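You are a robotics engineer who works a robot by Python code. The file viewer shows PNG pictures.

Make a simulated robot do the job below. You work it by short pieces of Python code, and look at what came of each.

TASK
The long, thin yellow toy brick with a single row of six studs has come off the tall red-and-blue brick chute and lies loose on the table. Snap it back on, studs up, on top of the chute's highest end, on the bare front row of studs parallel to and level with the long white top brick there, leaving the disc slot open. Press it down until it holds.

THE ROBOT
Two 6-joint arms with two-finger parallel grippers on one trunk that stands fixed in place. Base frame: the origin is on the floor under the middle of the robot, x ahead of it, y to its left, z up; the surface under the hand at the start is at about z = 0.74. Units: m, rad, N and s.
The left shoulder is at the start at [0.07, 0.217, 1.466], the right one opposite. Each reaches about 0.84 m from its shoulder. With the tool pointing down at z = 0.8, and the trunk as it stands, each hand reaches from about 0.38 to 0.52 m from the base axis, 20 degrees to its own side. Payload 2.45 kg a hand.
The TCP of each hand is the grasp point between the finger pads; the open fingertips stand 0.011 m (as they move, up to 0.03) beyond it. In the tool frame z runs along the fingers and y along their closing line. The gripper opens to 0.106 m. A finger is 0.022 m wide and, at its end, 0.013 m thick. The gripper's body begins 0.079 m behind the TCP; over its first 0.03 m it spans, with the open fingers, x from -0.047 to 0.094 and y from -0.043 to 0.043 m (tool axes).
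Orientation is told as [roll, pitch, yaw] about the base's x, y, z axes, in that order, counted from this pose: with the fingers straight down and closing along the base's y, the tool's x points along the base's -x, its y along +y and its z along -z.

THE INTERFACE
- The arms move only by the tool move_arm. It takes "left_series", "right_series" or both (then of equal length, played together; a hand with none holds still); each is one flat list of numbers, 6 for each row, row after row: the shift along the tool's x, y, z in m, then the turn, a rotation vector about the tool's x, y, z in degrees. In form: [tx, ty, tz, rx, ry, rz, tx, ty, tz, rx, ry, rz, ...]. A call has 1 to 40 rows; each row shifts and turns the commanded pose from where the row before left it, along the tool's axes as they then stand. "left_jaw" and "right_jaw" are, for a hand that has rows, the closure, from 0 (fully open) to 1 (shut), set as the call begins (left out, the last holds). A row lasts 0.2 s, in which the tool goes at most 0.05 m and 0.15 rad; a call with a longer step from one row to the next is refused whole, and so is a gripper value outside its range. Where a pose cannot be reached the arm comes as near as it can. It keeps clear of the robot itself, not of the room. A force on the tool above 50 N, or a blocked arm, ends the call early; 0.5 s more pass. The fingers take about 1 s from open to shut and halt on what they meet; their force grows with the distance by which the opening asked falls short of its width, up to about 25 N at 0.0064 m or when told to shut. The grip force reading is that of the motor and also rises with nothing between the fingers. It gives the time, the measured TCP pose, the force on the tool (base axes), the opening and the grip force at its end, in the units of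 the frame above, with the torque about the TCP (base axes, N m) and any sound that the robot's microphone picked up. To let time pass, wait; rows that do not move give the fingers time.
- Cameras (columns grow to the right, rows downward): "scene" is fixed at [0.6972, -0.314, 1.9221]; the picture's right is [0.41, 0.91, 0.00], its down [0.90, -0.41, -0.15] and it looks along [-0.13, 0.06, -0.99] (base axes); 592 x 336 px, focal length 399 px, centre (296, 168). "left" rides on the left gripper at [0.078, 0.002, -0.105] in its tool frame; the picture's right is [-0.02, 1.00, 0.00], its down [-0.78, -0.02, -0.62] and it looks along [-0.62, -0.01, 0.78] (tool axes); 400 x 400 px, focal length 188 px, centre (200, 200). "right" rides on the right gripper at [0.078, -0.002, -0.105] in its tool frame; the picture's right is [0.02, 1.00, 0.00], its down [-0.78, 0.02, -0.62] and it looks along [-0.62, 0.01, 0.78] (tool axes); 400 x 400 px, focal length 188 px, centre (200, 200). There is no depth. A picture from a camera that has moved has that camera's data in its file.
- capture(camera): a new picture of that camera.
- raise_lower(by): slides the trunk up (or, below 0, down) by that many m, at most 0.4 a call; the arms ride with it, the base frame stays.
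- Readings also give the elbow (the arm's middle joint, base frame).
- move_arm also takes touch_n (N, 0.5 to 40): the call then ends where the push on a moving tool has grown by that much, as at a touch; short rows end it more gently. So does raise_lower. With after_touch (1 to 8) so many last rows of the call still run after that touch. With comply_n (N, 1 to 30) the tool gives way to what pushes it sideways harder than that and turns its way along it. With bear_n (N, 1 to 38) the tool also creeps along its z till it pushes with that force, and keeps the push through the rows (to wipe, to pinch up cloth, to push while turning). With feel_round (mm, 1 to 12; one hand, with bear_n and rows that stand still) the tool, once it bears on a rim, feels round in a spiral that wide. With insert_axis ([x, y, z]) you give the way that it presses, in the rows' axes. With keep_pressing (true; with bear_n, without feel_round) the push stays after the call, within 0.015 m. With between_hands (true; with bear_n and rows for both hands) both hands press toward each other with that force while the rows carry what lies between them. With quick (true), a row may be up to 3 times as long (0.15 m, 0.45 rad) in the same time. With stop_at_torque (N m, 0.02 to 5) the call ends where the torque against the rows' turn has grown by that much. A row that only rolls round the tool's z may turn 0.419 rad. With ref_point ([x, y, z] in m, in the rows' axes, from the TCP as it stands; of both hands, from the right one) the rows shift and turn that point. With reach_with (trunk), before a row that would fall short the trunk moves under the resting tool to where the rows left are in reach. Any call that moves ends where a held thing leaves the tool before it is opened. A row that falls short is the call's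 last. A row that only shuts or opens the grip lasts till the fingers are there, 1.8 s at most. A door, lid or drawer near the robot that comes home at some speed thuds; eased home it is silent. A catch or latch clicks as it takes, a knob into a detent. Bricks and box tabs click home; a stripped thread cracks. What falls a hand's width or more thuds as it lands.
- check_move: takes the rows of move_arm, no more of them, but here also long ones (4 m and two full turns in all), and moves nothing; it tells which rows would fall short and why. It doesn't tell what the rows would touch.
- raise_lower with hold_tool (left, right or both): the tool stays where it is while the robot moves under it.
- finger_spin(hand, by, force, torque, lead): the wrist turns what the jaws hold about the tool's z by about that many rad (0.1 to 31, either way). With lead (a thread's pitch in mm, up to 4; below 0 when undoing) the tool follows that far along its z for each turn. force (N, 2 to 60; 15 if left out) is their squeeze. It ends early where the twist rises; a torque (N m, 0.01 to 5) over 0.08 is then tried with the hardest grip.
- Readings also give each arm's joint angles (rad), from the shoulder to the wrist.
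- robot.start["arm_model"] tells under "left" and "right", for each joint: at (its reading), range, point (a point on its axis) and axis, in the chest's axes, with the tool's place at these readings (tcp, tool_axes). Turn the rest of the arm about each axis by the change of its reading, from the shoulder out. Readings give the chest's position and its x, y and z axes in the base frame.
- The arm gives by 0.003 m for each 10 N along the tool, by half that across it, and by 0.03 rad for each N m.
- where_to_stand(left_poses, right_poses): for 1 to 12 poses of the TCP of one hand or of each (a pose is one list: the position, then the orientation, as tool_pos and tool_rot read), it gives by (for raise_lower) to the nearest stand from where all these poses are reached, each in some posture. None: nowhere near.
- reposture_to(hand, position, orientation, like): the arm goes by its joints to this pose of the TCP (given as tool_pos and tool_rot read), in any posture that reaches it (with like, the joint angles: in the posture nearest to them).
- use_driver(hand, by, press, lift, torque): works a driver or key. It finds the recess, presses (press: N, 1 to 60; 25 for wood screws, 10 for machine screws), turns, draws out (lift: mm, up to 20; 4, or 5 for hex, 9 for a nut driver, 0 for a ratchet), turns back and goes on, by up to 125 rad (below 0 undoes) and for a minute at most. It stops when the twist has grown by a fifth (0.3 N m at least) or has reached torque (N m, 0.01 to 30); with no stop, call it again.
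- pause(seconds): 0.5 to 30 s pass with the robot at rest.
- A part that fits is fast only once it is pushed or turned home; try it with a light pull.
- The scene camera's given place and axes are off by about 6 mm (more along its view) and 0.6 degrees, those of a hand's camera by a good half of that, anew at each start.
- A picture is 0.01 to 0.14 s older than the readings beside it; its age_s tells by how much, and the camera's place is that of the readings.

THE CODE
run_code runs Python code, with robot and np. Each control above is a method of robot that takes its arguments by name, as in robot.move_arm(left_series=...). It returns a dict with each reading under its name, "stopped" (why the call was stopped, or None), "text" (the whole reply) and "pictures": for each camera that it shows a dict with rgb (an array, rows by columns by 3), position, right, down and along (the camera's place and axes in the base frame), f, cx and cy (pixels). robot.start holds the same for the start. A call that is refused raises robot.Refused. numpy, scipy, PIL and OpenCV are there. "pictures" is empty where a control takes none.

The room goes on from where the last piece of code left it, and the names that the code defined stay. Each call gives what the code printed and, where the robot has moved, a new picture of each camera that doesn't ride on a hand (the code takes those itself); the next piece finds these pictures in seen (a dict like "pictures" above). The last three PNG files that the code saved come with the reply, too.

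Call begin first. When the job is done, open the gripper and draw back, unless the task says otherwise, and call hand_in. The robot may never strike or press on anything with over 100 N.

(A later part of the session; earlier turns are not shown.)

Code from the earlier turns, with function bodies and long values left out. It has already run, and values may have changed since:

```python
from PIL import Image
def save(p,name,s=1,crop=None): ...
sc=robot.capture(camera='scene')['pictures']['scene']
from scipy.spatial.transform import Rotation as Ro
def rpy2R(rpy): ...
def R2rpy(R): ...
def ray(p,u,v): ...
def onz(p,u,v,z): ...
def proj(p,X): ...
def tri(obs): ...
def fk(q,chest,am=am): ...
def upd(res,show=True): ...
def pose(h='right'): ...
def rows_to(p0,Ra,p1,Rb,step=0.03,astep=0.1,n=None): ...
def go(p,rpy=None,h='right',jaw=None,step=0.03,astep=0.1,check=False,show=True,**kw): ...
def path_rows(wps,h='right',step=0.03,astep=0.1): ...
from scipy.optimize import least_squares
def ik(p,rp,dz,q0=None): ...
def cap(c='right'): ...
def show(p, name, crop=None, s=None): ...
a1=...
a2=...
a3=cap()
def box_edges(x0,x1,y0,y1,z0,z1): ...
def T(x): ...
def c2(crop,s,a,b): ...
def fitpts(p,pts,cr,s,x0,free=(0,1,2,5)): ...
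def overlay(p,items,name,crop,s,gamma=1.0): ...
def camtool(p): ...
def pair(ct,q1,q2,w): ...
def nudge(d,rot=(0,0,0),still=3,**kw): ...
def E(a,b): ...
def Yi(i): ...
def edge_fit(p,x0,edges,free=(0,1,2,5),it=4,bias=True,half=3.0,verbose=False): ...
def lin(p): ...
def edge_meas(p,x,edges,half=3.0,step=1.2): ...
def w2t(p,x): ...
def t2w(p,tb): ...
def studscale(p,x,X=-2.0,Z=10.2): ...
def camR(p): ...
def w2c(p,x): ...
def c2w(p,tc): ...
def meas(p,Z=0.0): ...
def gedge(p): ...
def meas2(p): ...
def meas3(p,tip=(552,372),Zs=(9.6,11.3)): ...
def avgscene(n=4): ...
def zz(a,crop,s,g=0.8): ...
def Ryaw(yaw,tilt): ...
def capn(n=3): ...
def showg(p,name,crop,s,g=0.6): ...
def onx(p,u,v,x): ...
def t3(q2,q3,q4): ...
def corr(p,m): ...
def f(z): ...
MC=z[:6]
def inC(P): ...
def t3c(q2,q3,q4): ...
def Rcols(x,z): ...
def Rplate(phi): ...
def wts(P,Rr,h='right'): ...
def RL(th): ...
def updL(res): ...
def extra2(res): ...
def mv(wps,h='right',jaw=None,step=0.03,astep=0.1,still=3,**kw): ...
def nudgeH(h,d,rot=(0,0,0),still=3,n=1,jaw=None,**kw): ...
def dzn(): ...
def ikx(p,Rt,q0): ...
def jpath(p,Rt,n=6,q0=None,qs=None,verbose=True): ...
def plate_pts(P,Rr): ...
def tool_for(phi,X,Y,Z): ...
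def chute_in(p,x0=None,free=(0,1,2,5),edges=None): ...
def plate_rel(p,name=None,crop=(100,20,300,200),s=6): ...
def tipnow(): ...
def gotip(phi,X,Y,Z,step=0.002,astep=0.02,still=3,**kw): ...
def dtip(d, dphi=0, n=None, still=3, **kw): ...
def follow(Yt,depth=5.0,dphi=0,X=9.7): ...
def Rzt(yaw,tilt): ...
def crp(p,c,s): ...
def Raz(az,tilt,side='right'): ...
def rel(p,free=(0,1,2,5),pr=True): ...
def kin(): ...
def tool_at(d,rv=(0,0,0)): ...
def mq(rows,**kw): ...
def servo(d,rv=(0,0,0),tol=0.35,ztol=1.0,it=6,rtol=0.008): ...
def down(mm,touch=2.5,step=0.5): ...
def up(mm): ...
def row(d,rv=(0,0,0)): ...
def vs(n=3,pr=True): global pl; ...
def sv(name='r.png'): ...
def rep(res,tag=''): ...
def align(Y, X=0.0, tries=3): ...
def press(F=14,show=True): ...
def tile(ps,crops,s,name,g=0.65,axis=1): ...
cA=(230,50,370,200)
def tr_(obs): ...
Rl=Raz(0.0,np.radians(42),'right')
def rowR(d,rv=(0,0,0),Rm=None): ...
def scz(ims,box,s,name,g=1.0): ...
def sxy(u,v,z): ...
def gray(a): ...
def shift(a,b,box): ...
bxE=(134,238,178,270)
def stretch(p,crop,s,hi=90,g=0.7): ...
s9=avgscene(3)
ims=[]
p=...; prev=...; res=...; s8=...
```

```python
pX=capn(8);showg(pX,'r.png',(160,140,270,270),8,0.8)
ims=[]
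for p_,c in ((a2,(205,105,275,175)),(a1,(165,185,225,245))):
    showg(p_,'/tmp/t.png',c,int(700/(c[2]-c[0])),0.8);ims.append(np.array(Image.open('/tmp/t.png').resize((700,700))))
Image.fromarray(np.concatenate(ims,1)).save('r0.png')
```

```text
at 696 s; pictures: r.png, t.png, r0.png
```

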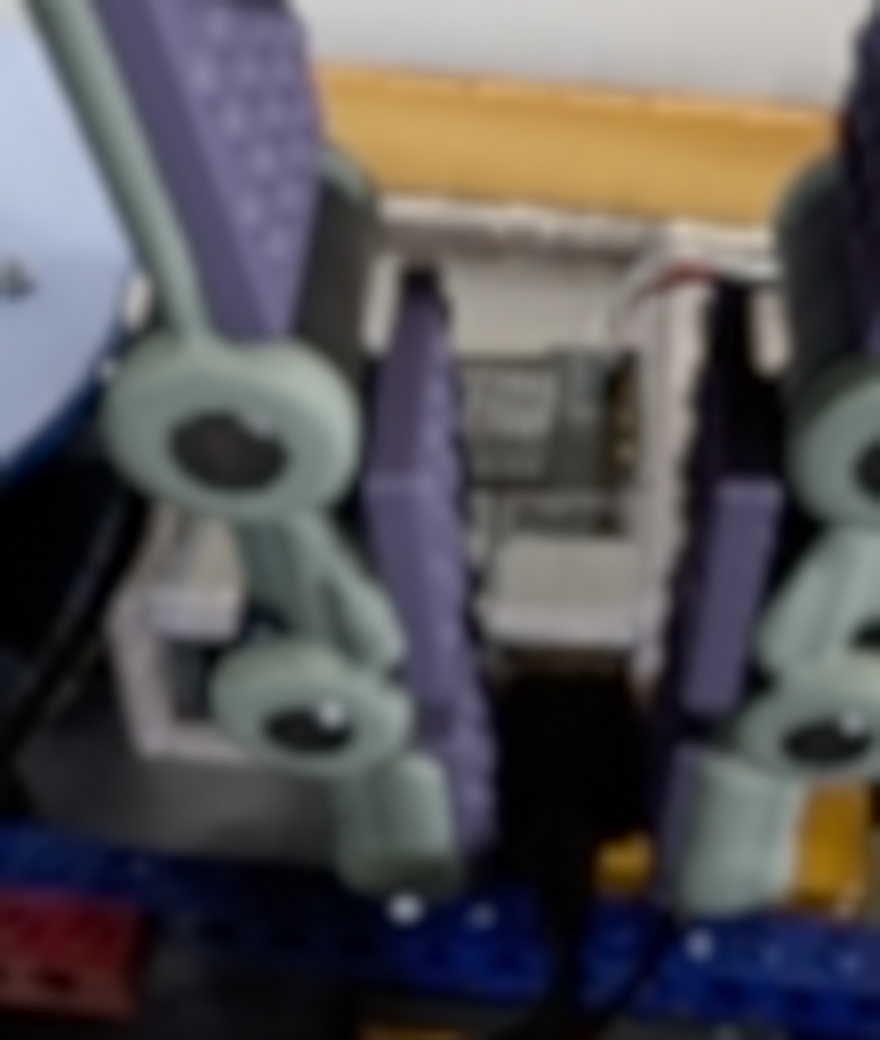

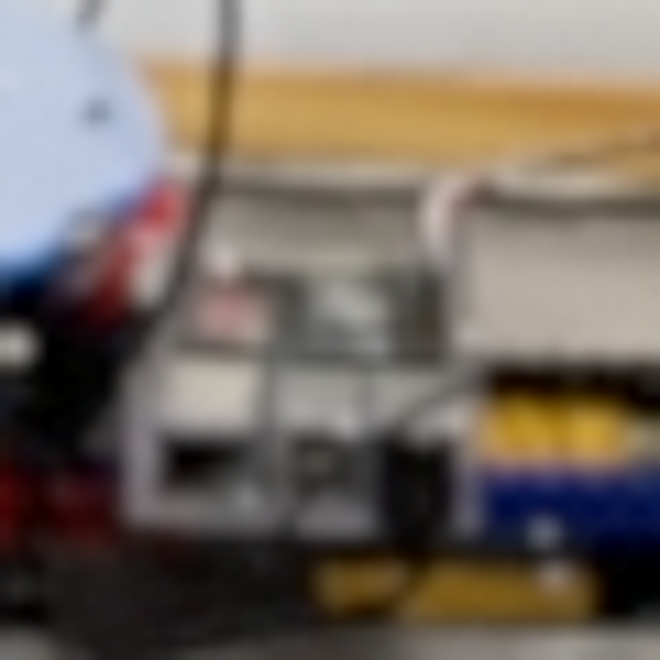

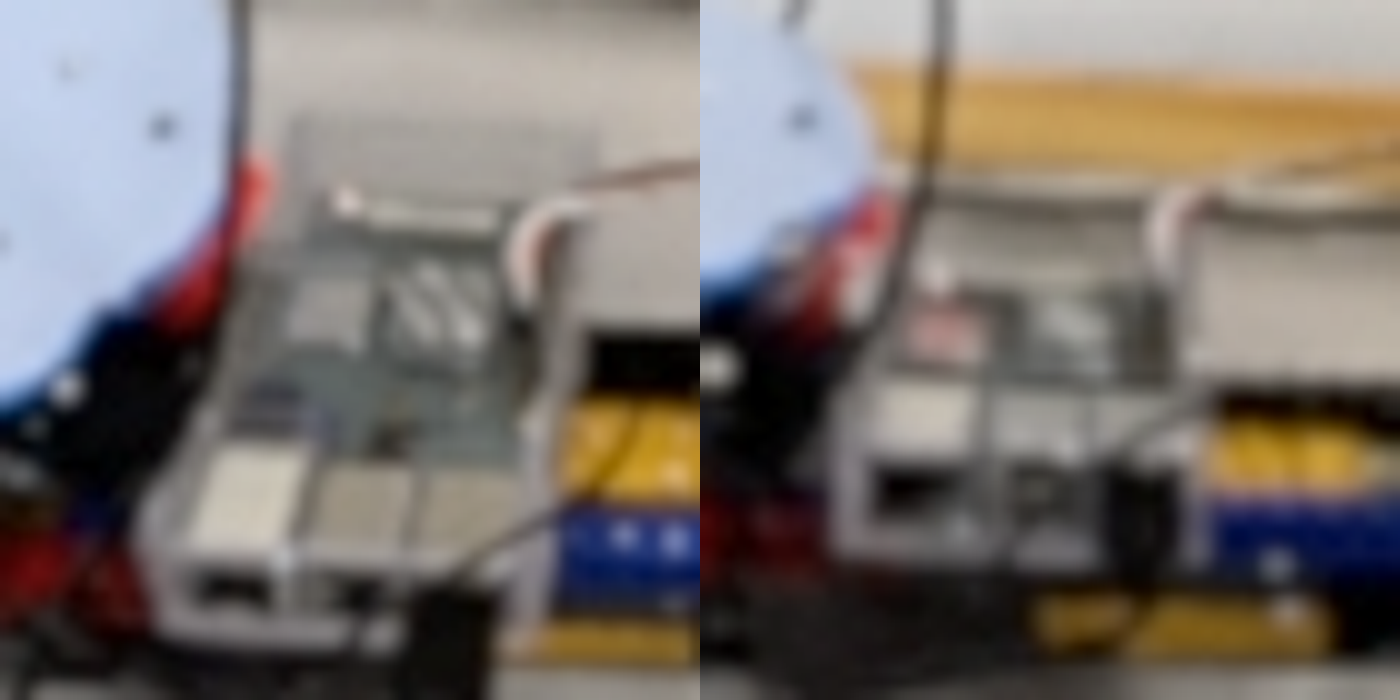

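```python
mA,mB,mC,mD,mF,mG,mH=(0,0,0),(0,0,30),(91,-60,30),(88,-57,6),(0,-60,30),(91,0,30),(0,-60,0)
x_b,e=fitpts(corr(a2,MC),[(mA,(158,640)),(mB,(133,515)),(mC,(600,135)),(mG,(290,120)),(mH,(545,650)),((83,-14,7),(345,200))],(205,105,275,175),10,[0.587,-0.367,0.774,0,0,0],free=range(6));print(x_b,e)
x_b3,e=fitpts(corr(a3,MC),[(mA,(255,645)),(mB,(225,592)),(mC,(608,268)),(mG,(400,265)),(mH,(520,658)),((83,-14,7),(452,320))],cA,5,[0.587,-0.367,0.774,0,0,0],free=range(6));print(x_b3,e)
cX=(160,140,270,270)
x_n,e=fitpts(corr(pX,MC),[(mA,(138,752)),(mB,(110,610)),(mC,(665,235)),(mD,(635,350)),(mF,(668,605))],cX,8,[0.615,-0.375,0.78,0,0.1,0.05],free=range(6));print(x_n,e)
BOX=[E(a,b) for a,b in (((0,0,0),(0,0,30)),((0,0,30),(0,-60,30)),((0,-60,30),(91,-60,30)),((91,-60,30),(91,0,30)),((91,0,30),(0,0,30)),((0,0,0),(0,-60,0)),((0,-60,0),(0,-60,30)),((88,-57,6),(88,-3,6)))]
overlay(corr(pX,MC),[(x_n,BOX,(0,255,0))],'r.png',cX,7,0.8)
overlay(corr(a3,MC),[(x_b3,BOX,(0,255,0))],'r0.png',(240,55,335,160),8,0.8)
```

```text
[ 0.5884 -0.3667  0.7706  0.0448  0.0534  0.0002] 1.068714772630564
[ 0.5903 -0.3633  0.766   0.0776 -0.0112  0.0055] 1.0199566470534867
[ 0.6195 -0.37    0.7707  0.0242  0.0836  0.0597] 1.6161086021671094
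at 696 s; pictures: r.png, r0.png
```

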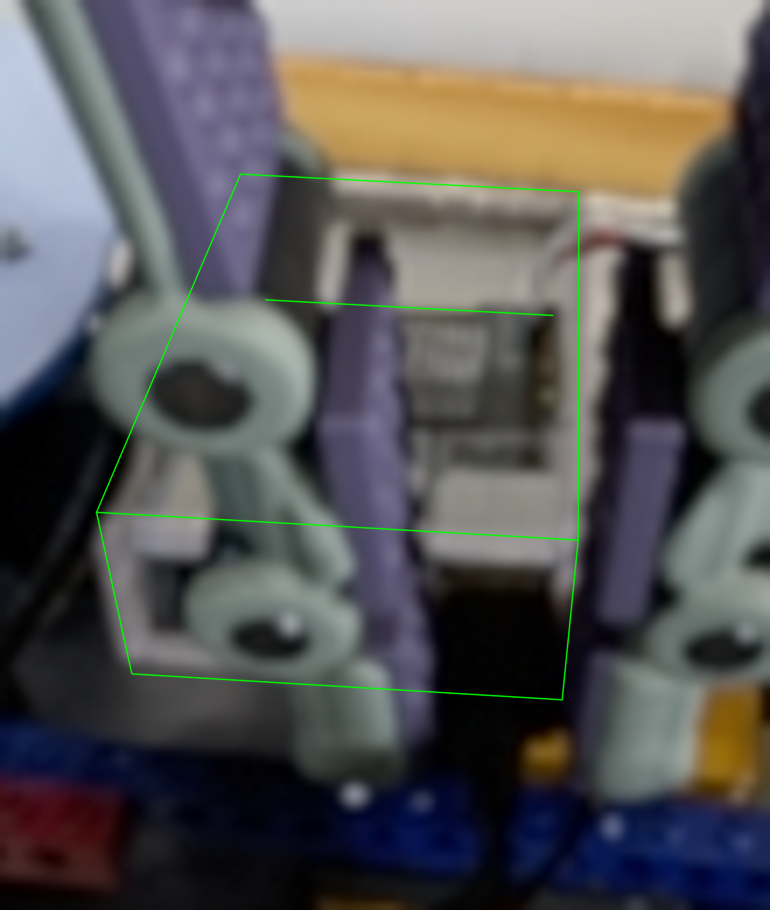

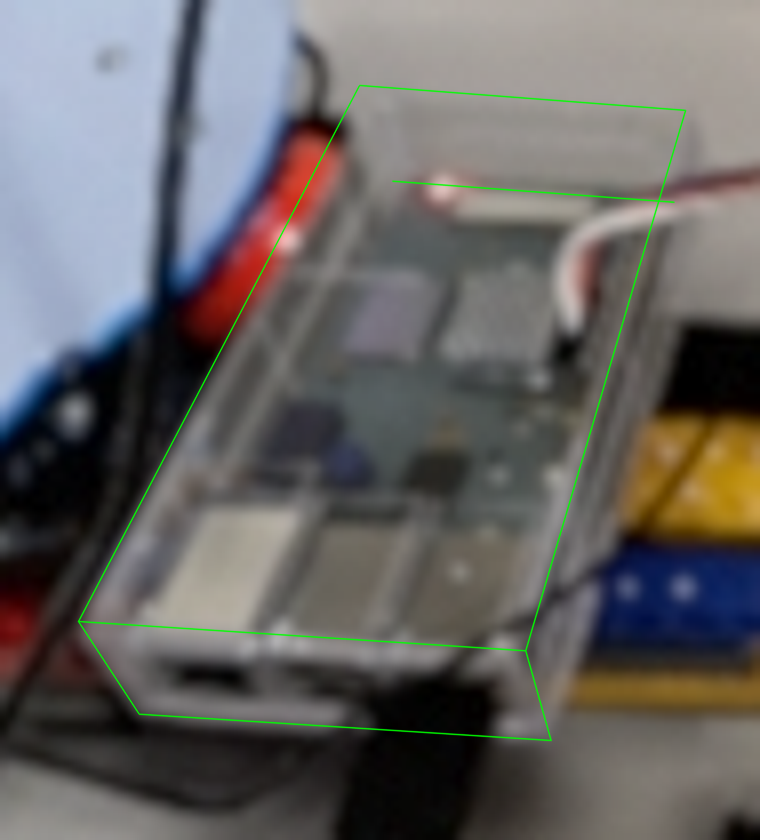

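```python
res=mq(rowR((-0.4,0,0.2),(0,-0.07/6,-0.04/6))*6+[0.]*24,touch_n=2.5);rep(res)
s8=avgscene(2);sh=shift(prev,s8,bxE);print('  chute end moved',sh);prev=s8;ims=[]
for i in range(3):
    res=mq(rowR((-1.0,0.1,0),(0,0,-0.001))*8+[0.]*24,touch_n=2.5);rep(res)
    s8=avgscene(2);sh=shift(prev,s8,bxE);print('  chute end moved',sh);prev=s8
    p=capn(3);showg(p,'/tmp/t.png',(145,120,275,280),4,0.5);ims.append(np.array(Image.open('/tmp/t.png')))
    if res['stopped'] or np.abs(sh).max()>0.8: break
Image.fromarray(np.concatenate(ims,1)).save('r.png')
scz([sc['rgb'],s8],(235,195,295,255),10,'r1.png')
```

```text
t 697.9 stop  pos [0.598, -0.4244, 0.8247] F [-0.3, 0.2, -1.5] mean [-0.11, -0.14, -1.2] T [0.0, 0.06, 0.01] w 0.0156 gf 16.7
  chute end moved [ 0. -0.]
 t 700.5 stop  pos [0.5894, -0.4234, 0.8237] F [0.1, 0.4, -0.6] mean [-0.27, 0.11, -0.91] T [0.0, 0.0, -0.01] w 0.0156 gf 16.1
  chute end moved [ 0.  -0.1]
 t 703.1 stop  pos [0.5816, -0.4223, 0.8264] F [0.4, -0.7, -0.9] mean [0.09, 0.09, -1.06] T [0.0, 0.08, 0.02] w 0.0156 gf 17.0
  chute end moved [0.1 0. ]
 t 705.7 stop  pos [0.5728, -0.4238, 0.8264] F [0.4, 0.9, 0.6] mean [0.33, 0.12, -0.63] T [0.02, 0.0, 0.02] w 0.0156 gf 16.2
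  chute end moved [ 0.1 -0. ]
at 706 s; pictures: scene, t.png, r.png, r1.png
```

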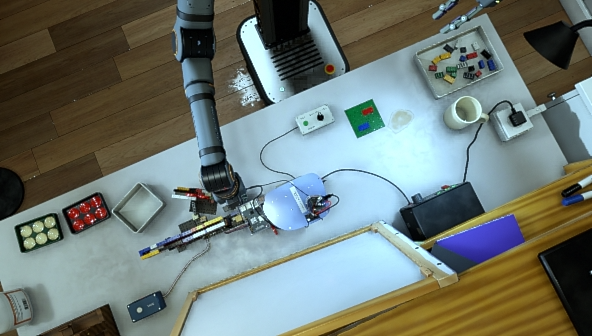

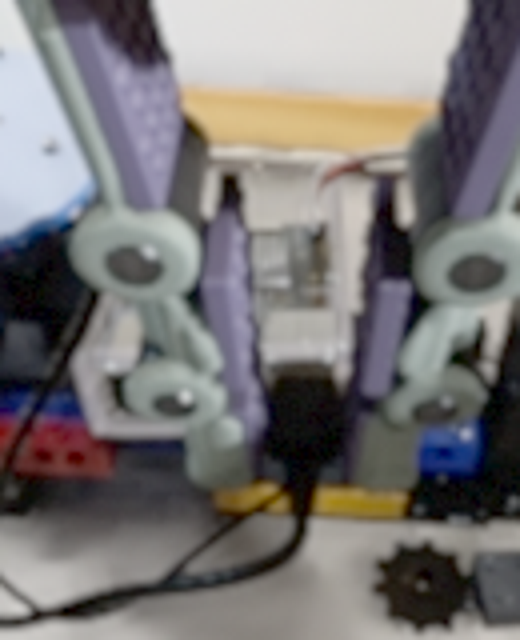

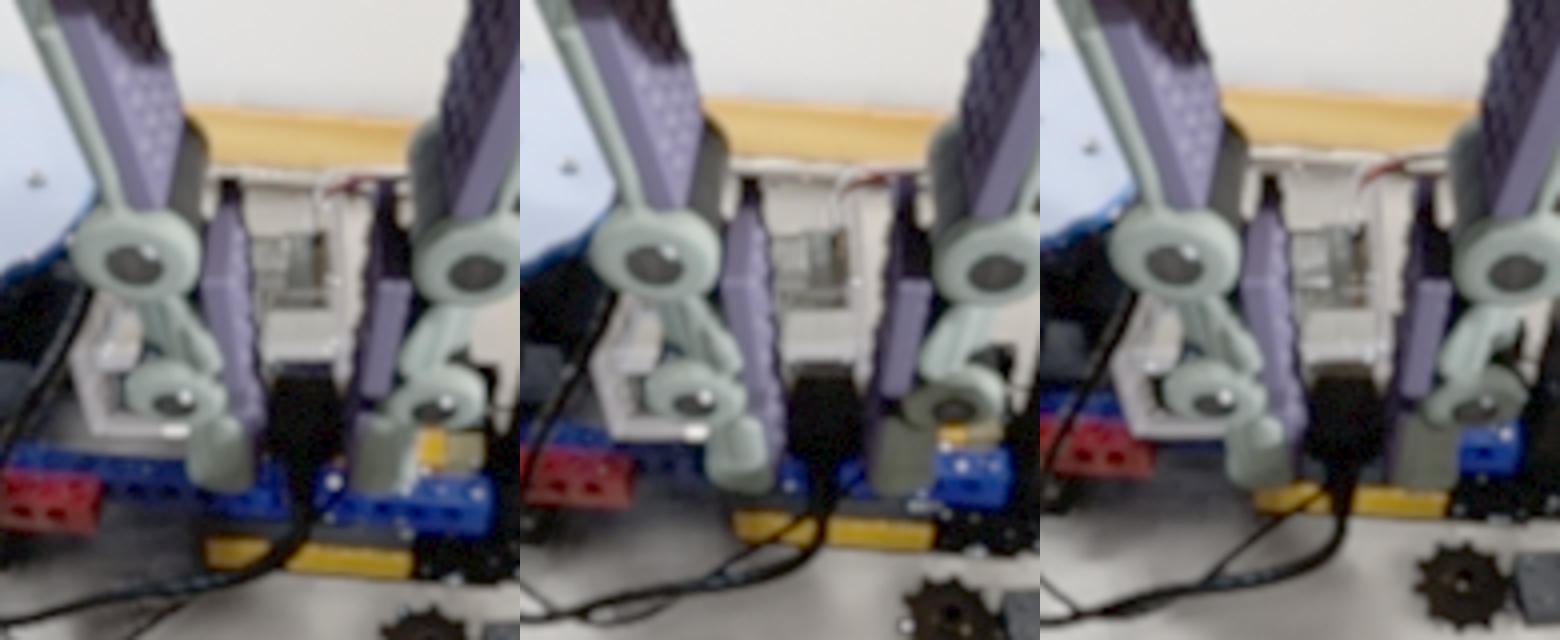

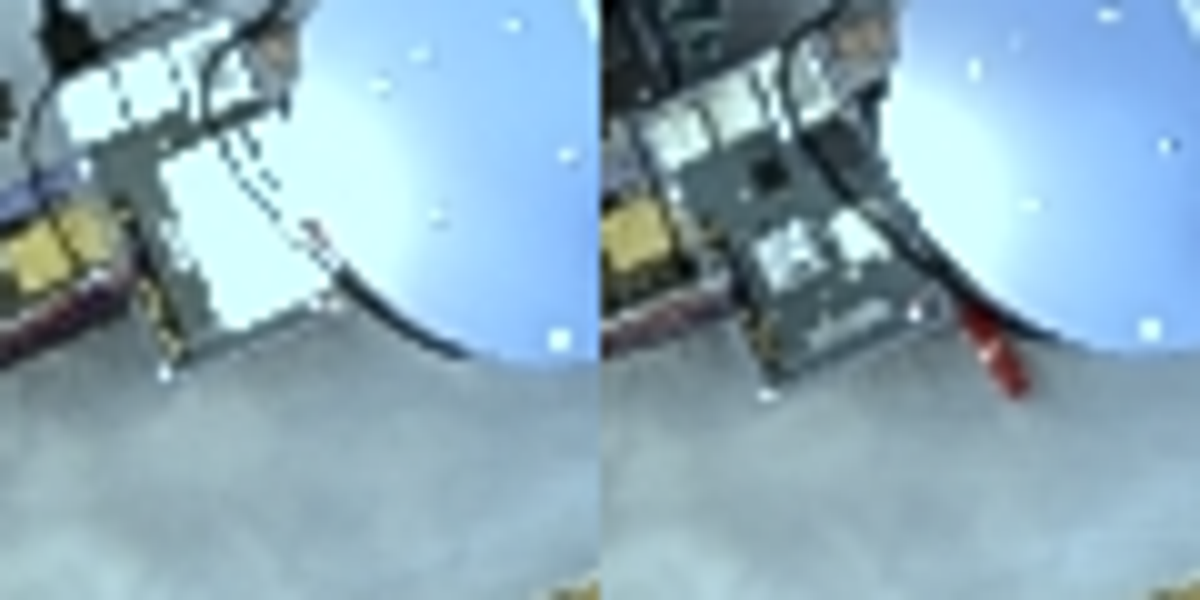

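```python
res=mq(rowR((-1.0,0.35,0),(0,0,-0.002))*9+[0.]*24,touch_n=2.5);rep(res)
s8=avgscene(2);sh=shift(prev,s8,bxE);print('  chute end moved',sh);prev=s8
for i in range(5):
    res=mq(rowR((0,0,-0.7))*4+[0.]*30,touch_n=2.5);rep(res)
    Fm=res.get('right_mean force')
    if res['stopped'] or Fm[2]>0.0: break
s8=avgscene(2);sh=shift(prev,s8,bxE);print('  chute end moved',sh);prev=s8
p=capn(4);showg(p,'r.png',(130,120,290,280),6,0.5)
scz([sc['rgb'],s8],(235,195,295,255),10,'r1.png')
```

```text
t 708.5 stop  pos [0.5641, -0.4208, 0.8249] F [0.2, 0.1, -0.3] mean [0.35, 0.33, -0.61] T [0.01, 0.04, -0.03] w 0.0156 gf 15.3
  chute end moved [0. 0.]
 t 710.5 stop  pos [0.5641, -0.4194, 0.8206] F [0.7, -0.6, -0.7] mean [0.57, 0.58, -0.46] T [0.02, -0.04, 0.01] w 0.0156 gf 16.1
 t 712.5 stop  pos [0.5639, -0.4205, 0.8187] F [0.3, -0.5, -0.3] mean [0.21, -0.02, -0.02] T [-0.02, -0.01, 0.02] w 0.0156 gf 16.4
 t 714.5 stop  pos [0.5656, -0.4196, 0.8163] F [-0.8, 0.4, -0.4] mean [0.56, 0.42, 0.05] T [0.0, 0.01, 0.04] w 0.0156 gf 16.4
  chute end moved [-0. -0.]
at 715 s; pictures: scene, r.png, r1.png
```

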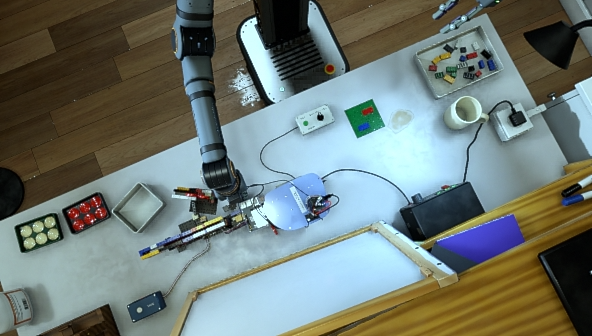

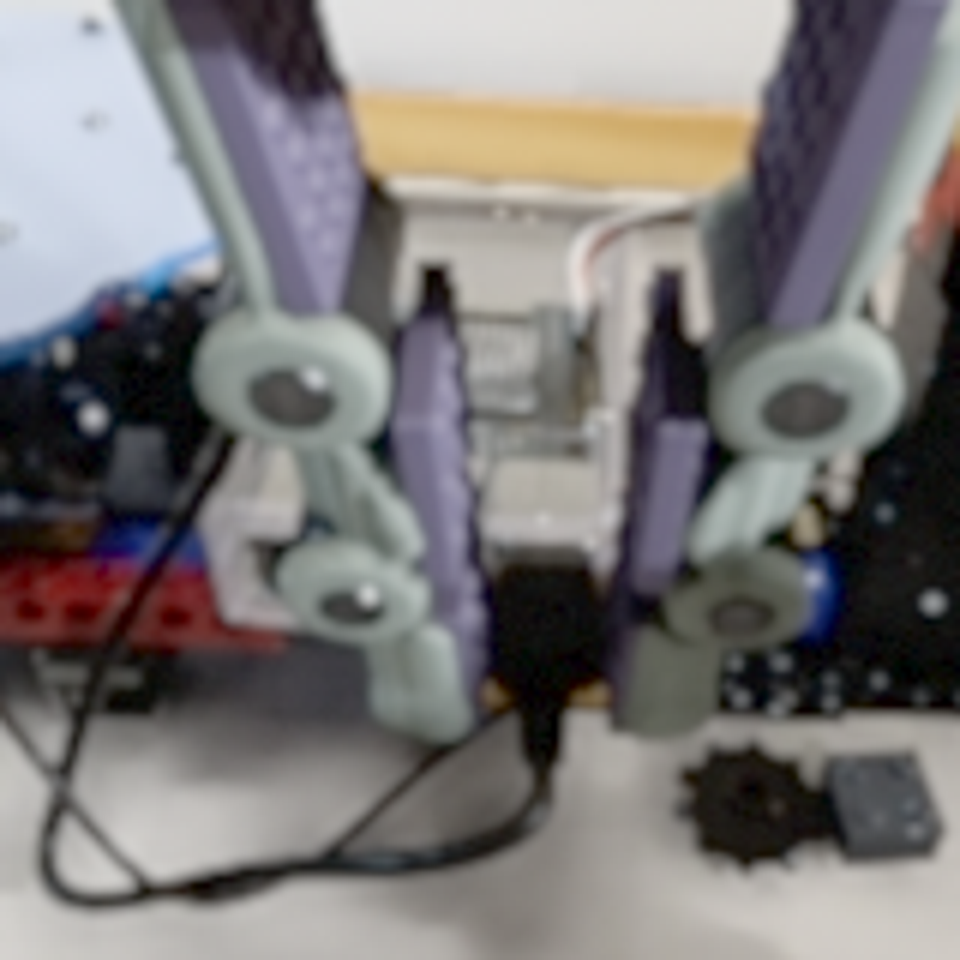

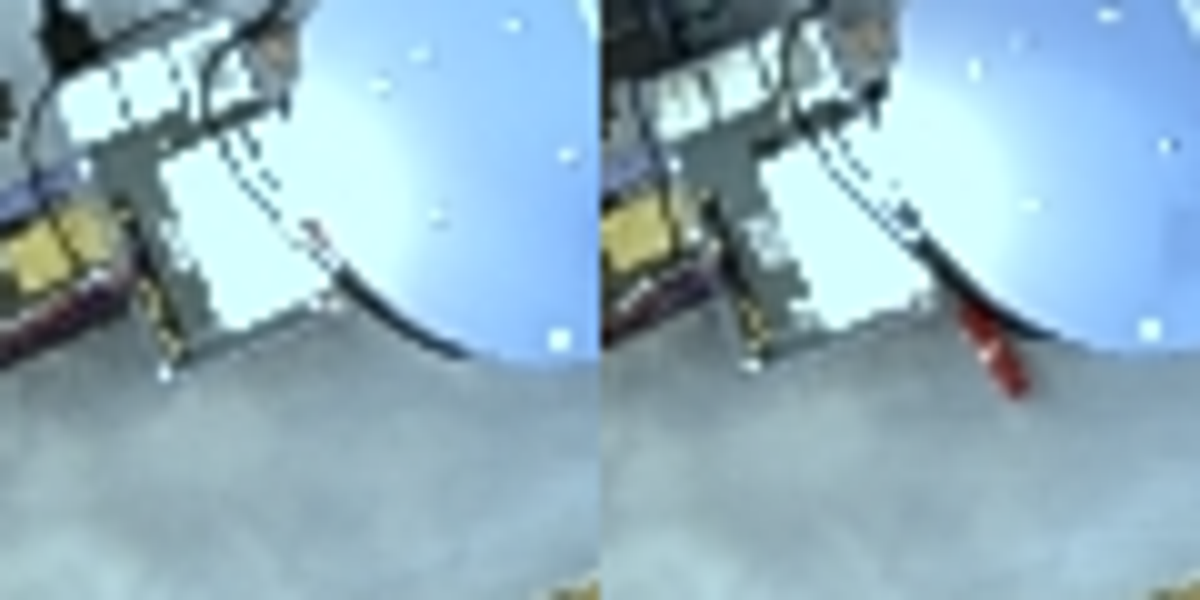

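```python
res=mq(rowR((0.1,0.1,-0.3))*3+[0.]*24,touch_n=2.0);rep(res)
res=mq([0.]*24,right_jaw=0.856);rep(res)
res=mq([0.]*24,right_jaw=0.79);rep(res)
res=mq(rowR((-0.3,0,2))*12+[0.]*12,touch_n=2.5);rep(res)
if not res['stopped']:
    res=mv([(np.array([0.565,-0.415,0.93]),rpy2R([0,-0.25,0]))],step=0.02,touch_n=3)
    pY=capn(4);showg(pY,'r.png',(110,70,290,230),6,0.55)
s10=avgscene(4);scz([sc['rgb'],s10],(235,195,295,255),10,'r1.png')
```

```text
t 716.1 stop  pos [0.5641, -0.4192, 0.8164] F [0.7, -0.5, 0.0] mean [0.47, 0.29, 0.27] T [0.04, 0.0, 0.0] w 0.0156 gf 16.2
 t 717.1 stop  pos [0.5642, -0.4191, 0.8163] F [-0.1, 0.6, -0.5] mean [0.12, -0.18, -0.09] T [-0.03, 0.0, -0.01] w 0.0156 gf 0.4
 t 718.5 stop  pos [0.5641, -0.419, 0.8163] F [0.4, -0.1, -0.4] mean [0.24, 0.31, 0.06] T [-0.02, 0.0, -0.01] w 0.0226 gf 0.1
 t 721.5 stop  pos [0.5606, -0.4188, 0.8395] F [0.5, -0.2, 0.0] mean [-0.05, -0.28, -0.06] T [0.03, -0.02, 0.0] w 0.0226 gf 0.0
t 725.9 stop None pos [0.5667, -0.417, 0.9328] rot [0.006, -0.255, -0.002] F [-0.1, 0.6, -0.5] T [-0.01, 0.0, -0.01] w 0.0226 gf 0.0 {}
at 726 s; pictures: scene, r.png, r1.png
```

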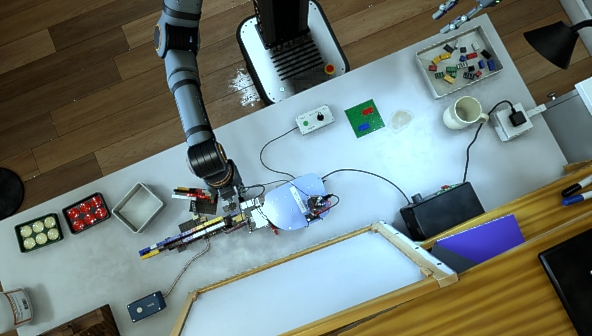

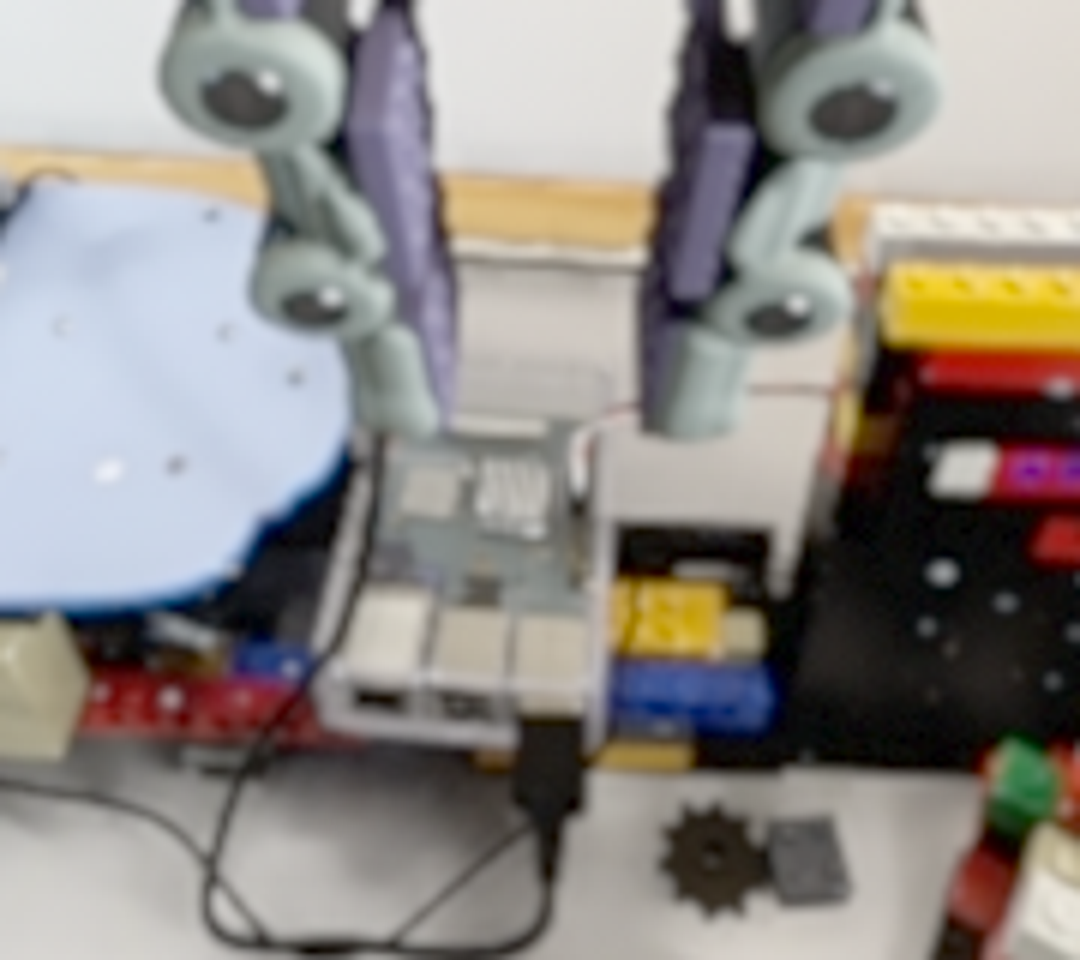

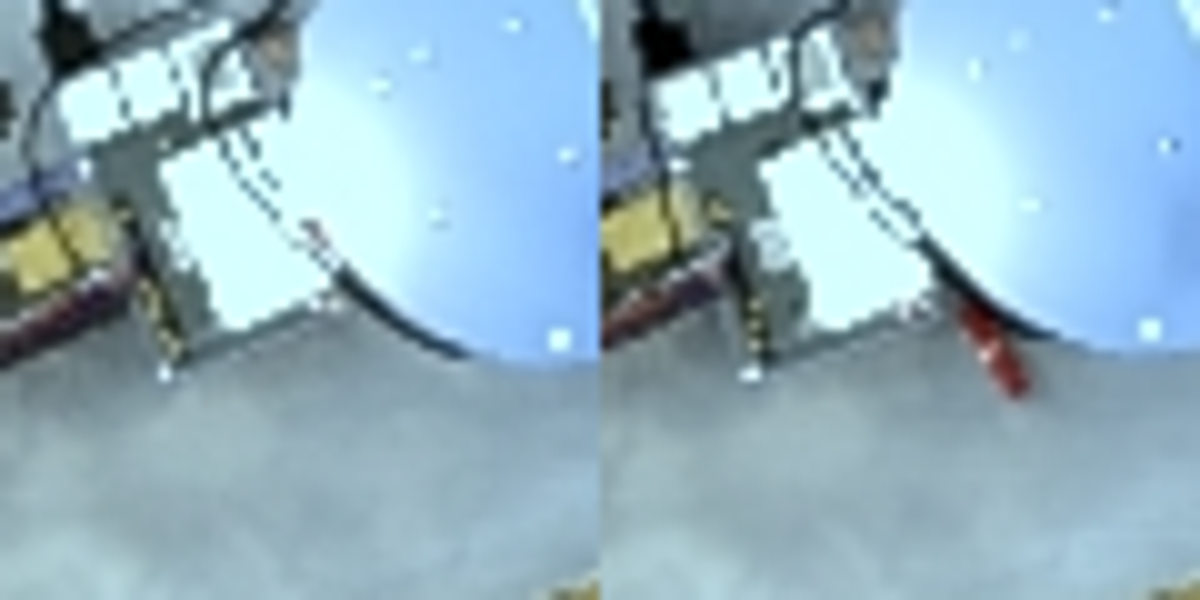

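```python
res=mv([(np.array([0.60,-0.40,0.99]),rpy2R([0,-0.45,0]))],jaw=1.0)
w=jpath(np.array([0.66,-0.41,0.96]),Rl)
res=mv(w)
if res:
    res=mv([(np.array([0.705,-0.395,0.905]),Rl)],step=0.02,touch_n=3)
    pS2=capn(6);showg(pS2,'r.png',(230,110,380,260),7,0.55)
```

```text
t 727.2 stop None pos [0.5988, -0.3982, 0.9896] rot [-0.004, -0.449, -0.001] F [0.4, -0.1, 0.5] T [0.01, 0.03, -0.03] w 0.0 gf 20.2 {}
q [ 0.42  0.56  0.    1.44  0.58 -1.15 -1.65] err 0.0 [[0.61, -0.398, 0.987], [0.621, -0.4, 0.981], [0.632, -0.402, 0.975], [0.642, -0.405, 0.97], [0.651, -0.407, 0.965], [0.66, -0.41, 0.96]]
t 731.5 stop None pos [0.6601, -0.4108, 0.9575] rot [-0.731, -0.004, 1.57] F [0.1, 0.3, -0.1] T [0.0, -0.02, -0.01] w 0.0 gf 21.3 {}
t 735.1 stop None pos [0.7071, -0.3961, 0.9034] rot [-0.737, -0.003, 1.571] F [-0.2, -0.1, 0.2] T [0.0, 0.0, 0.0] w 0.0 gf 20.7 {}
at 735 s; pictures: scene, r.png
```

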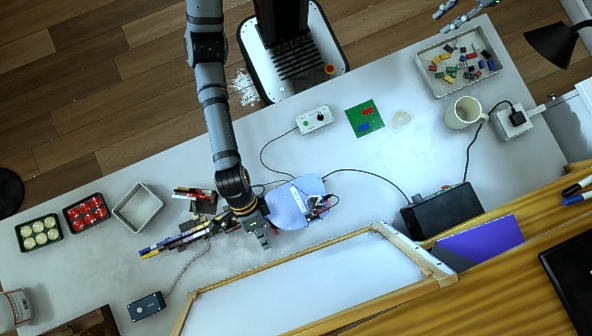

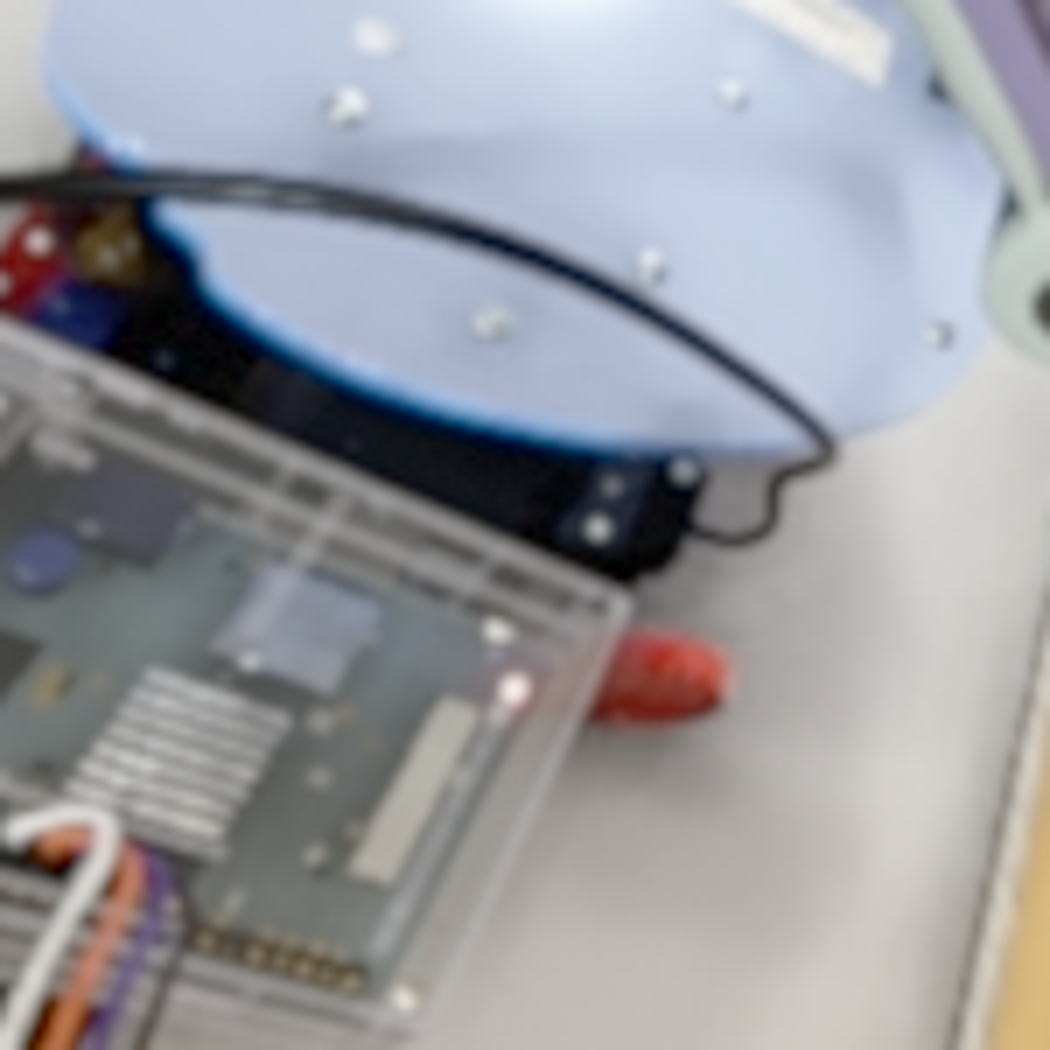

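```python
from scipy.spatial import ConvexHull
def disc_pts(x,R=0.0152,t=0.007):
    c=np.array(x[:3]);az,el=x[3],x[4]
    n=np.array([-np.sin(az)*np.cos(el),np.cos(az)*np.cos(el),np.sin(el)]);a=np.cross(n,[0,0,1.]);a/=np.linalg.norm(a);b=np.cross(n,a)
    th=np.linspace(0,2*np.pi,48,endpoint=False)
    ring=R*(np.cos(th)[:,None]*a+np.sin(th)[:,None]*b)
    return np.vstack([c+ring+n*t/2,c+ring-n*t/2])
def hull_dist(p,x,uv,R,t):
    q=proj(p,disc_pts(x,R,t));h=ConvexHull(q).equations
    return (np.array(uv)@h[:,:2].T+h[:,2]).max(1)
def fit_disc(obs,x0,free,R=0.0152,t=0.007):
    x0=np.array(x0,float)
    def f(y):
        x=x0.copy();x[list(free)]=y
        return np.concatenate([hull_dist(p,x,uv,R,t) for p,uv in obs])
    so=least_squares(f,x0[list(free)],x_scale=[.001 if i<3 else .05 for i in free]);x=x0.copy();x[list(free)]=so.x
    return x,np.sqrt(np.mean(so.fun**2))
def ob(p,c,s,pts): return (corr(p,MC),[c2(c,s,*q) for q in pts])
def disc_edges(x,R=0.0152,t=0.007):
    P=disc_pts(x,R,t);return [(P[k*48+i],P[k*48+(i+1)%48]) for k in (0,1) for i in range(48)]
oS=(sc,[np.array([235+a/10+4.5-0.4,195+b/10+2.9-0.4]) for a,b in ((365,320),(388,312),(430,380),(420,398),(403,395),(370,340),(410,345))])
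oN=ob(pS2,(230,110,380,260),7,[(620,640),(660,633),(700,643),(728,665),(727,700),(700,717),(650,725),(600,718)])
xdn,e=fit_disc([oS,oN],[0.69,-0.362,0.7567,0.1,0],(0,1,3));print('now',xdn,e)
print('now free',fit_disc([oS,oN],xdn,(0,1,2,3,4)))
oB=[ob(a3,(240,55,335,160),8,[(310,128),(335,140),(345,160),(190,330),(205,345),(230,345)]),ob(a2,(205,105,275,175),10,[(255,155),(272,185),(265,220),(160,320),(185,338),(212,322)]),ob(a1,(165,185,225,245),11,[(165,185),(185,205),(178,235),(72,290),(90,320),(118,322)])]
sols=[]
for el in (-1.0,-0.5,0,0.5,1.0):
    x,e=fit_disc(oB,[0.654,-0.36,0.79,0,el],range(5));print(el,np.round(x,4),round(e,2));sols.append((e,x))
xdb=min(sols,key=lambda a:a[0])[1]
I3=(np.zeros(3),np.eye(3));ims=[]
for p_,c,x in ((a3,(280,105,330,155),xdb),(a2,(235,125,285,175),xdb),(a1,(190,200,240,250),xdb)):
    overlay(corr(p_,MC),[(I3,disc_edges(x),(0,255,0))],'/tmp/t.png',c,10,0.6);ims.append(np.array(Image.open('/tmp/t.png')))
Image.fromarray(np.concatenate(ims,1)).save('r0.png')
overlay(corr(pS2,MC),[(I3,disc_edges(xdn),(0,255,0)),(I3,disc_edges(xdb),(255,255,0))],'r.png',(260,140,350,220),9,0.5)
print(np.linalg.norm(xdn[:3]-xdb[:3]))
```

```text
now [ 0.6913 -0.3685  0.7567  0.31    0.    ] 0.7700966326839312
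now free (array([ 0.6922, -0.3666,  0.7532,  0.2034,  0.0829]), np.float64(0.4379775000640031))
-1.0 [ 0.649  -0.3628  0.7954 -0.3437  0.1693] 1.1
-0.5 [ 0.6489 -0.3628  0.7954 -0.3453  0.1669] 1.1
0 [ 0.6489 -0.3629  0.7955 -0.3374  0.1746] 1.1
0.5 [ 0.6494 -0.3627  0.7946  0.0057  0.6178] 1.08
1.0 [ 0.6497 -0.3625  0.7941  0.0084  0.621 ] 1.08
0.056273107621443226
at 735 s; pictures: t.png, r0.png, r.png
```

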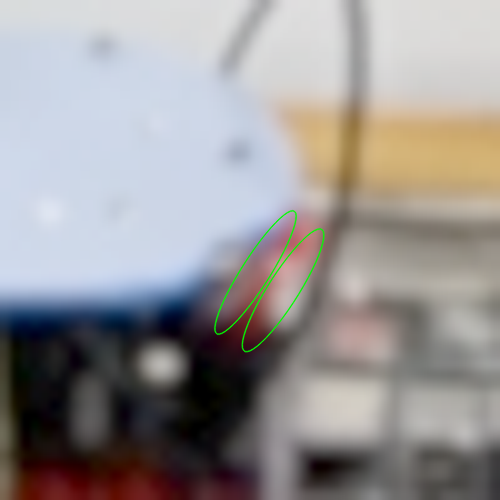

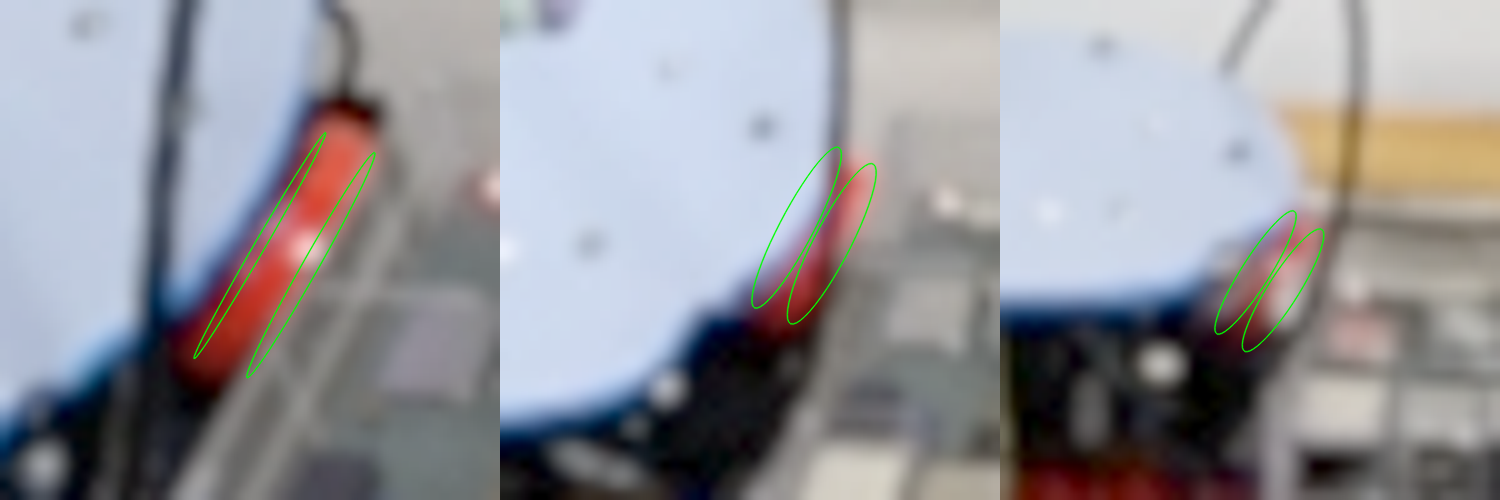

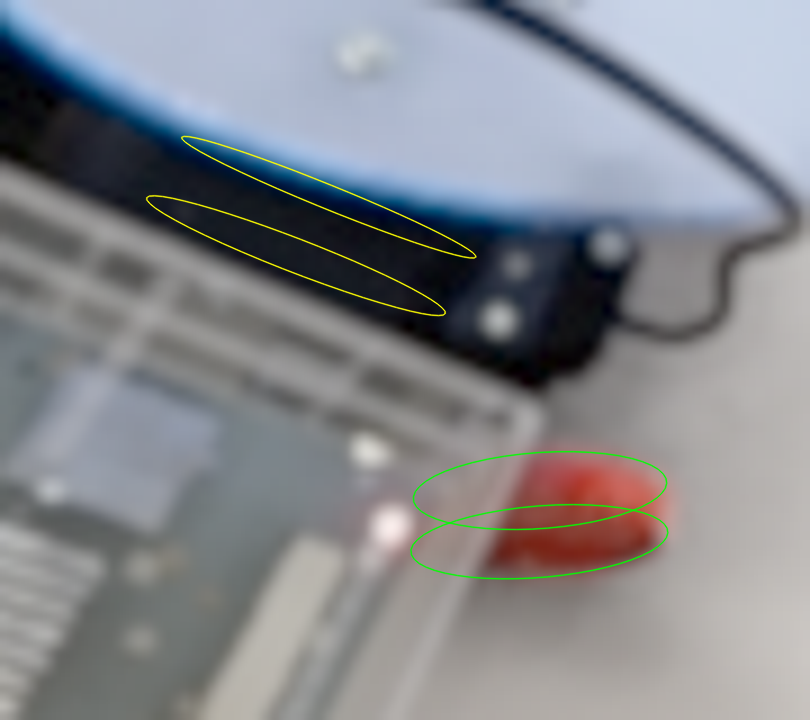

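```python
def spx(u,v,z): return onz(sc,u+4.5,v+2.9,z)
# plate outline from the side picture
pc2=corr(pS2,MC);cS2=(230,110,380,260)
PO=np.array([onz(pc2,*c2(cS2,7,a,b),0.8207) for a,b in ((50,90),(150,200),(205,285),(300,350),(400,395),(500,428),(600,447),(700,455),(800,450),(900,420),(980,355),(1005,200))]);print(np.round(PO[:,:2],3).tolist())
print('case far-left top',tr_([(pS2,cS2,7,630,600),(pY,(110,70,290,230),6,400,362)]), onz(pc2,*c2(cS2,7,630,600),0.801),onz(pc2,*c2(cS2,7,0,320),0.801),onz(pc2,*c2(cS2,7,410,1040),0.801))
print('far-right glint',spx(250,232.2,0.80))
print('ledge',[np.round(spx(u,v,0.76),3) for u,v in ((300,252),(270,263),(240,274))])
print('board top',[np.round(spx(u,v,1.1),3) for u,v in ((400,297),(330,326))])
def Rtl(pitch,roll,yaw=0,flip=False):
    R_=Ro.from_euler('z',yaw).as_matrix()@Ro.from_euler('x',roll).as_matrix()@rpy2R([0,pitch,0])
    return R_@np.diag([-1,-1,1]) if flip else R_
for dz in (-0.3,-0.35,-0.4,-0.45):
    for pit in (-0.2,-0.3,-0.4):
        R_=Rtl(pit,0.2);print(dz,pit,ik(np.array([0.70,-0.38,0.75])-0.03*R_[:,2],R_,dz),ik(np.array([0.70,-0.42,0.745])-0.03*Rtl(pit,0)[:,2],Rtl(pit,0),dz)[:2])
print(Rtl(-0.3,0.2)[:,2])
```

```text
[[0.596, -0.354], [0.609, -0.362], [0.618, -0.369], [0.629, -0.372], [0.639, -0.373], [0.651, -0.372], [0.662, -0.369], [0.674, -0.364], [0.687, -0.356], [0.7, -0.343], [0.711, -0.323], [0.709, -0.285]]
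case far-left top (array([ 0.6773, -0.375 ,  0.7953]), [array([ 0.6, -0.5]), array([0.4, 0.3])]) [ 0.6764 -0.3772  0.801 ] [ 0.6019 -0.3718  0.801 ] [ 0.6711 -0.4355  0.801 ]
far-right glint [ 0.671  -0.4285  0.8   ]
ledge [array([ 0.78 , -0.325,  0.76 ]), array([ 0.773, -0.415,  0.76 ]), array([ 0.765, -0.505,  0.76 ])]
board top [array([ 0.918, -0.177,  1.1  ]), array([ 0.91 , -0.327,  1.1  ])]
-0.3 -0.2 (array([ 1.16,  0.33,  0.  ,  0.19,  0.4 , -1.2 , -0.38]), 0.0151, array([ 0.34, -0.31,  1.08])) (array([ 1.16,  0.32,  0.  ,  0.19,  0.2 , -1.14, -0.34]), 0.0135)
-0.3 -0.3 (array([ 1.14,  0.34,  0.  ,  0.19,  0.45, -1.15, -0.41]), 0.0008, array([ 0.34, -0.32,  1.08])) (array([ 1.08,  0.34,  0.  ,  0.31,  0.26, -1.13, -0.36]), 0.0)
-0.3 -0.4 (array([ 0.85,  0.37,  0.  ,  0.67,  0.55, -1.23, -0.31]), 0.0, array([ 0.3 , -0.33,  1.01])) (array([ 0.84,  0.37,  0.  ,  0.69,  0.36, -1.18, -0.3 ]), 0.0)
-0.35 -0.2 (array([ 1.24,  0.34,  0.  ,  0.19,  0.37, -1.31, -0.36]), 0.0065, array([ 0.34, -0.32,  1.05])) (array([ 1.24,  0.33,  0.  ,  0.19,  0.17, -1.25, -0.34]), 0.0047)
-0.35 -0.3 (array([ 1.01,  0.37,  0.  ,  0.58,  0.47, -1.39, -0.29]), 0.0, array([ 0.32, -0.32,  0.99])) (array([ 0.99,  0.36,  0.  ,  0.62,  0.28, -1.35, -0.3 ]), 0.0)
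-0.35 -0.4 (array([ 0.84,  0.4 ,  0.  ,  0.83,  0.55, -1.37, -0.23]), 0.0, array([ 0.29, -0.33,  0.96])) (array([ 0.84,  0.39,  0.  ,  0.85,  0.36, -1.33, -0.26]), 0.0)
-0.4 -0.2 (array([ 1.33,  0.35,  0.  ,  0.19,  0.34, -1.41, -0.35]), 0.0007, array([ 0.35, -0.32,  1.03])) (array([ 1.25,  0.34,  0.  ,  0.34,  0.17, -1.42, -0.32]), 0.0)
-0.4 -0.3 (array([ 1.02,  0.38,  0.  ,  0.71,  0.47, -1.53, -0.24]), 0.0, array([ 0.32, -0.33,  0.95])) (array([ 1.01,  0.37,  0.  ,  0.74,  0.28, -1.49, -0.27]), 0.0)
-0.4 -0.4 (array([ 0.88,  0.42,  0.  ,  0.93,  0.55, -1.49, -0.19]), 0.0, array([ 0.3 , -0.34,  0.91])) (array([ 0.87,  0.41,  0.  ,  0.94,  0.37, -1.46, -0.24]), 0.0)
-0.45 -0.2 (array([ 1.3 ,  0.36,  0.  ,  0.39,  0.35, -1.58, -0.29]), 0.0, array([ 0.35, -0.32,  0.97])) (array([ 1.26,  0.35,  0.  ,  0.47,  0.17, -1.56, -0.31]), 0.0)
-0.45 -0.3 (array([ 1.08,  0.39,  0.  ,  0.77,  0.46, -1.63, -0.21]), 0.0, array([ 0.33, -0.33,  0.91])) (array([ 1.07,  0.38,  0.  ,  0.79,  0.27, -1.6 , -0.26]), 0.0)
-0.45 -0.4 (array([ 0.94,  0.43,  0.  ,  0.98,  0.55, -1.6 , -0.15]), 0.0, array([ 0.31, -0.34,  0.88])) (array([ 0.93,  0.42,  0.  ,  0.99,  0.36, -1.57, -0.22]), 0.0)
[ 0.2955  0.1898 -0.9363]
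at 735 s; pictures: none, as the robot has not moved
```

```python
from matplotlib.path import Path as _P if False else None
```

```text
Traceback (most recent call last):
  File "code163", line 1
    from matplotlib.path import Path as _P if False else None
                                           ^^
SyntaxError: invalid syntax
at 735 s; pictures: none, as the robot has not moved
```

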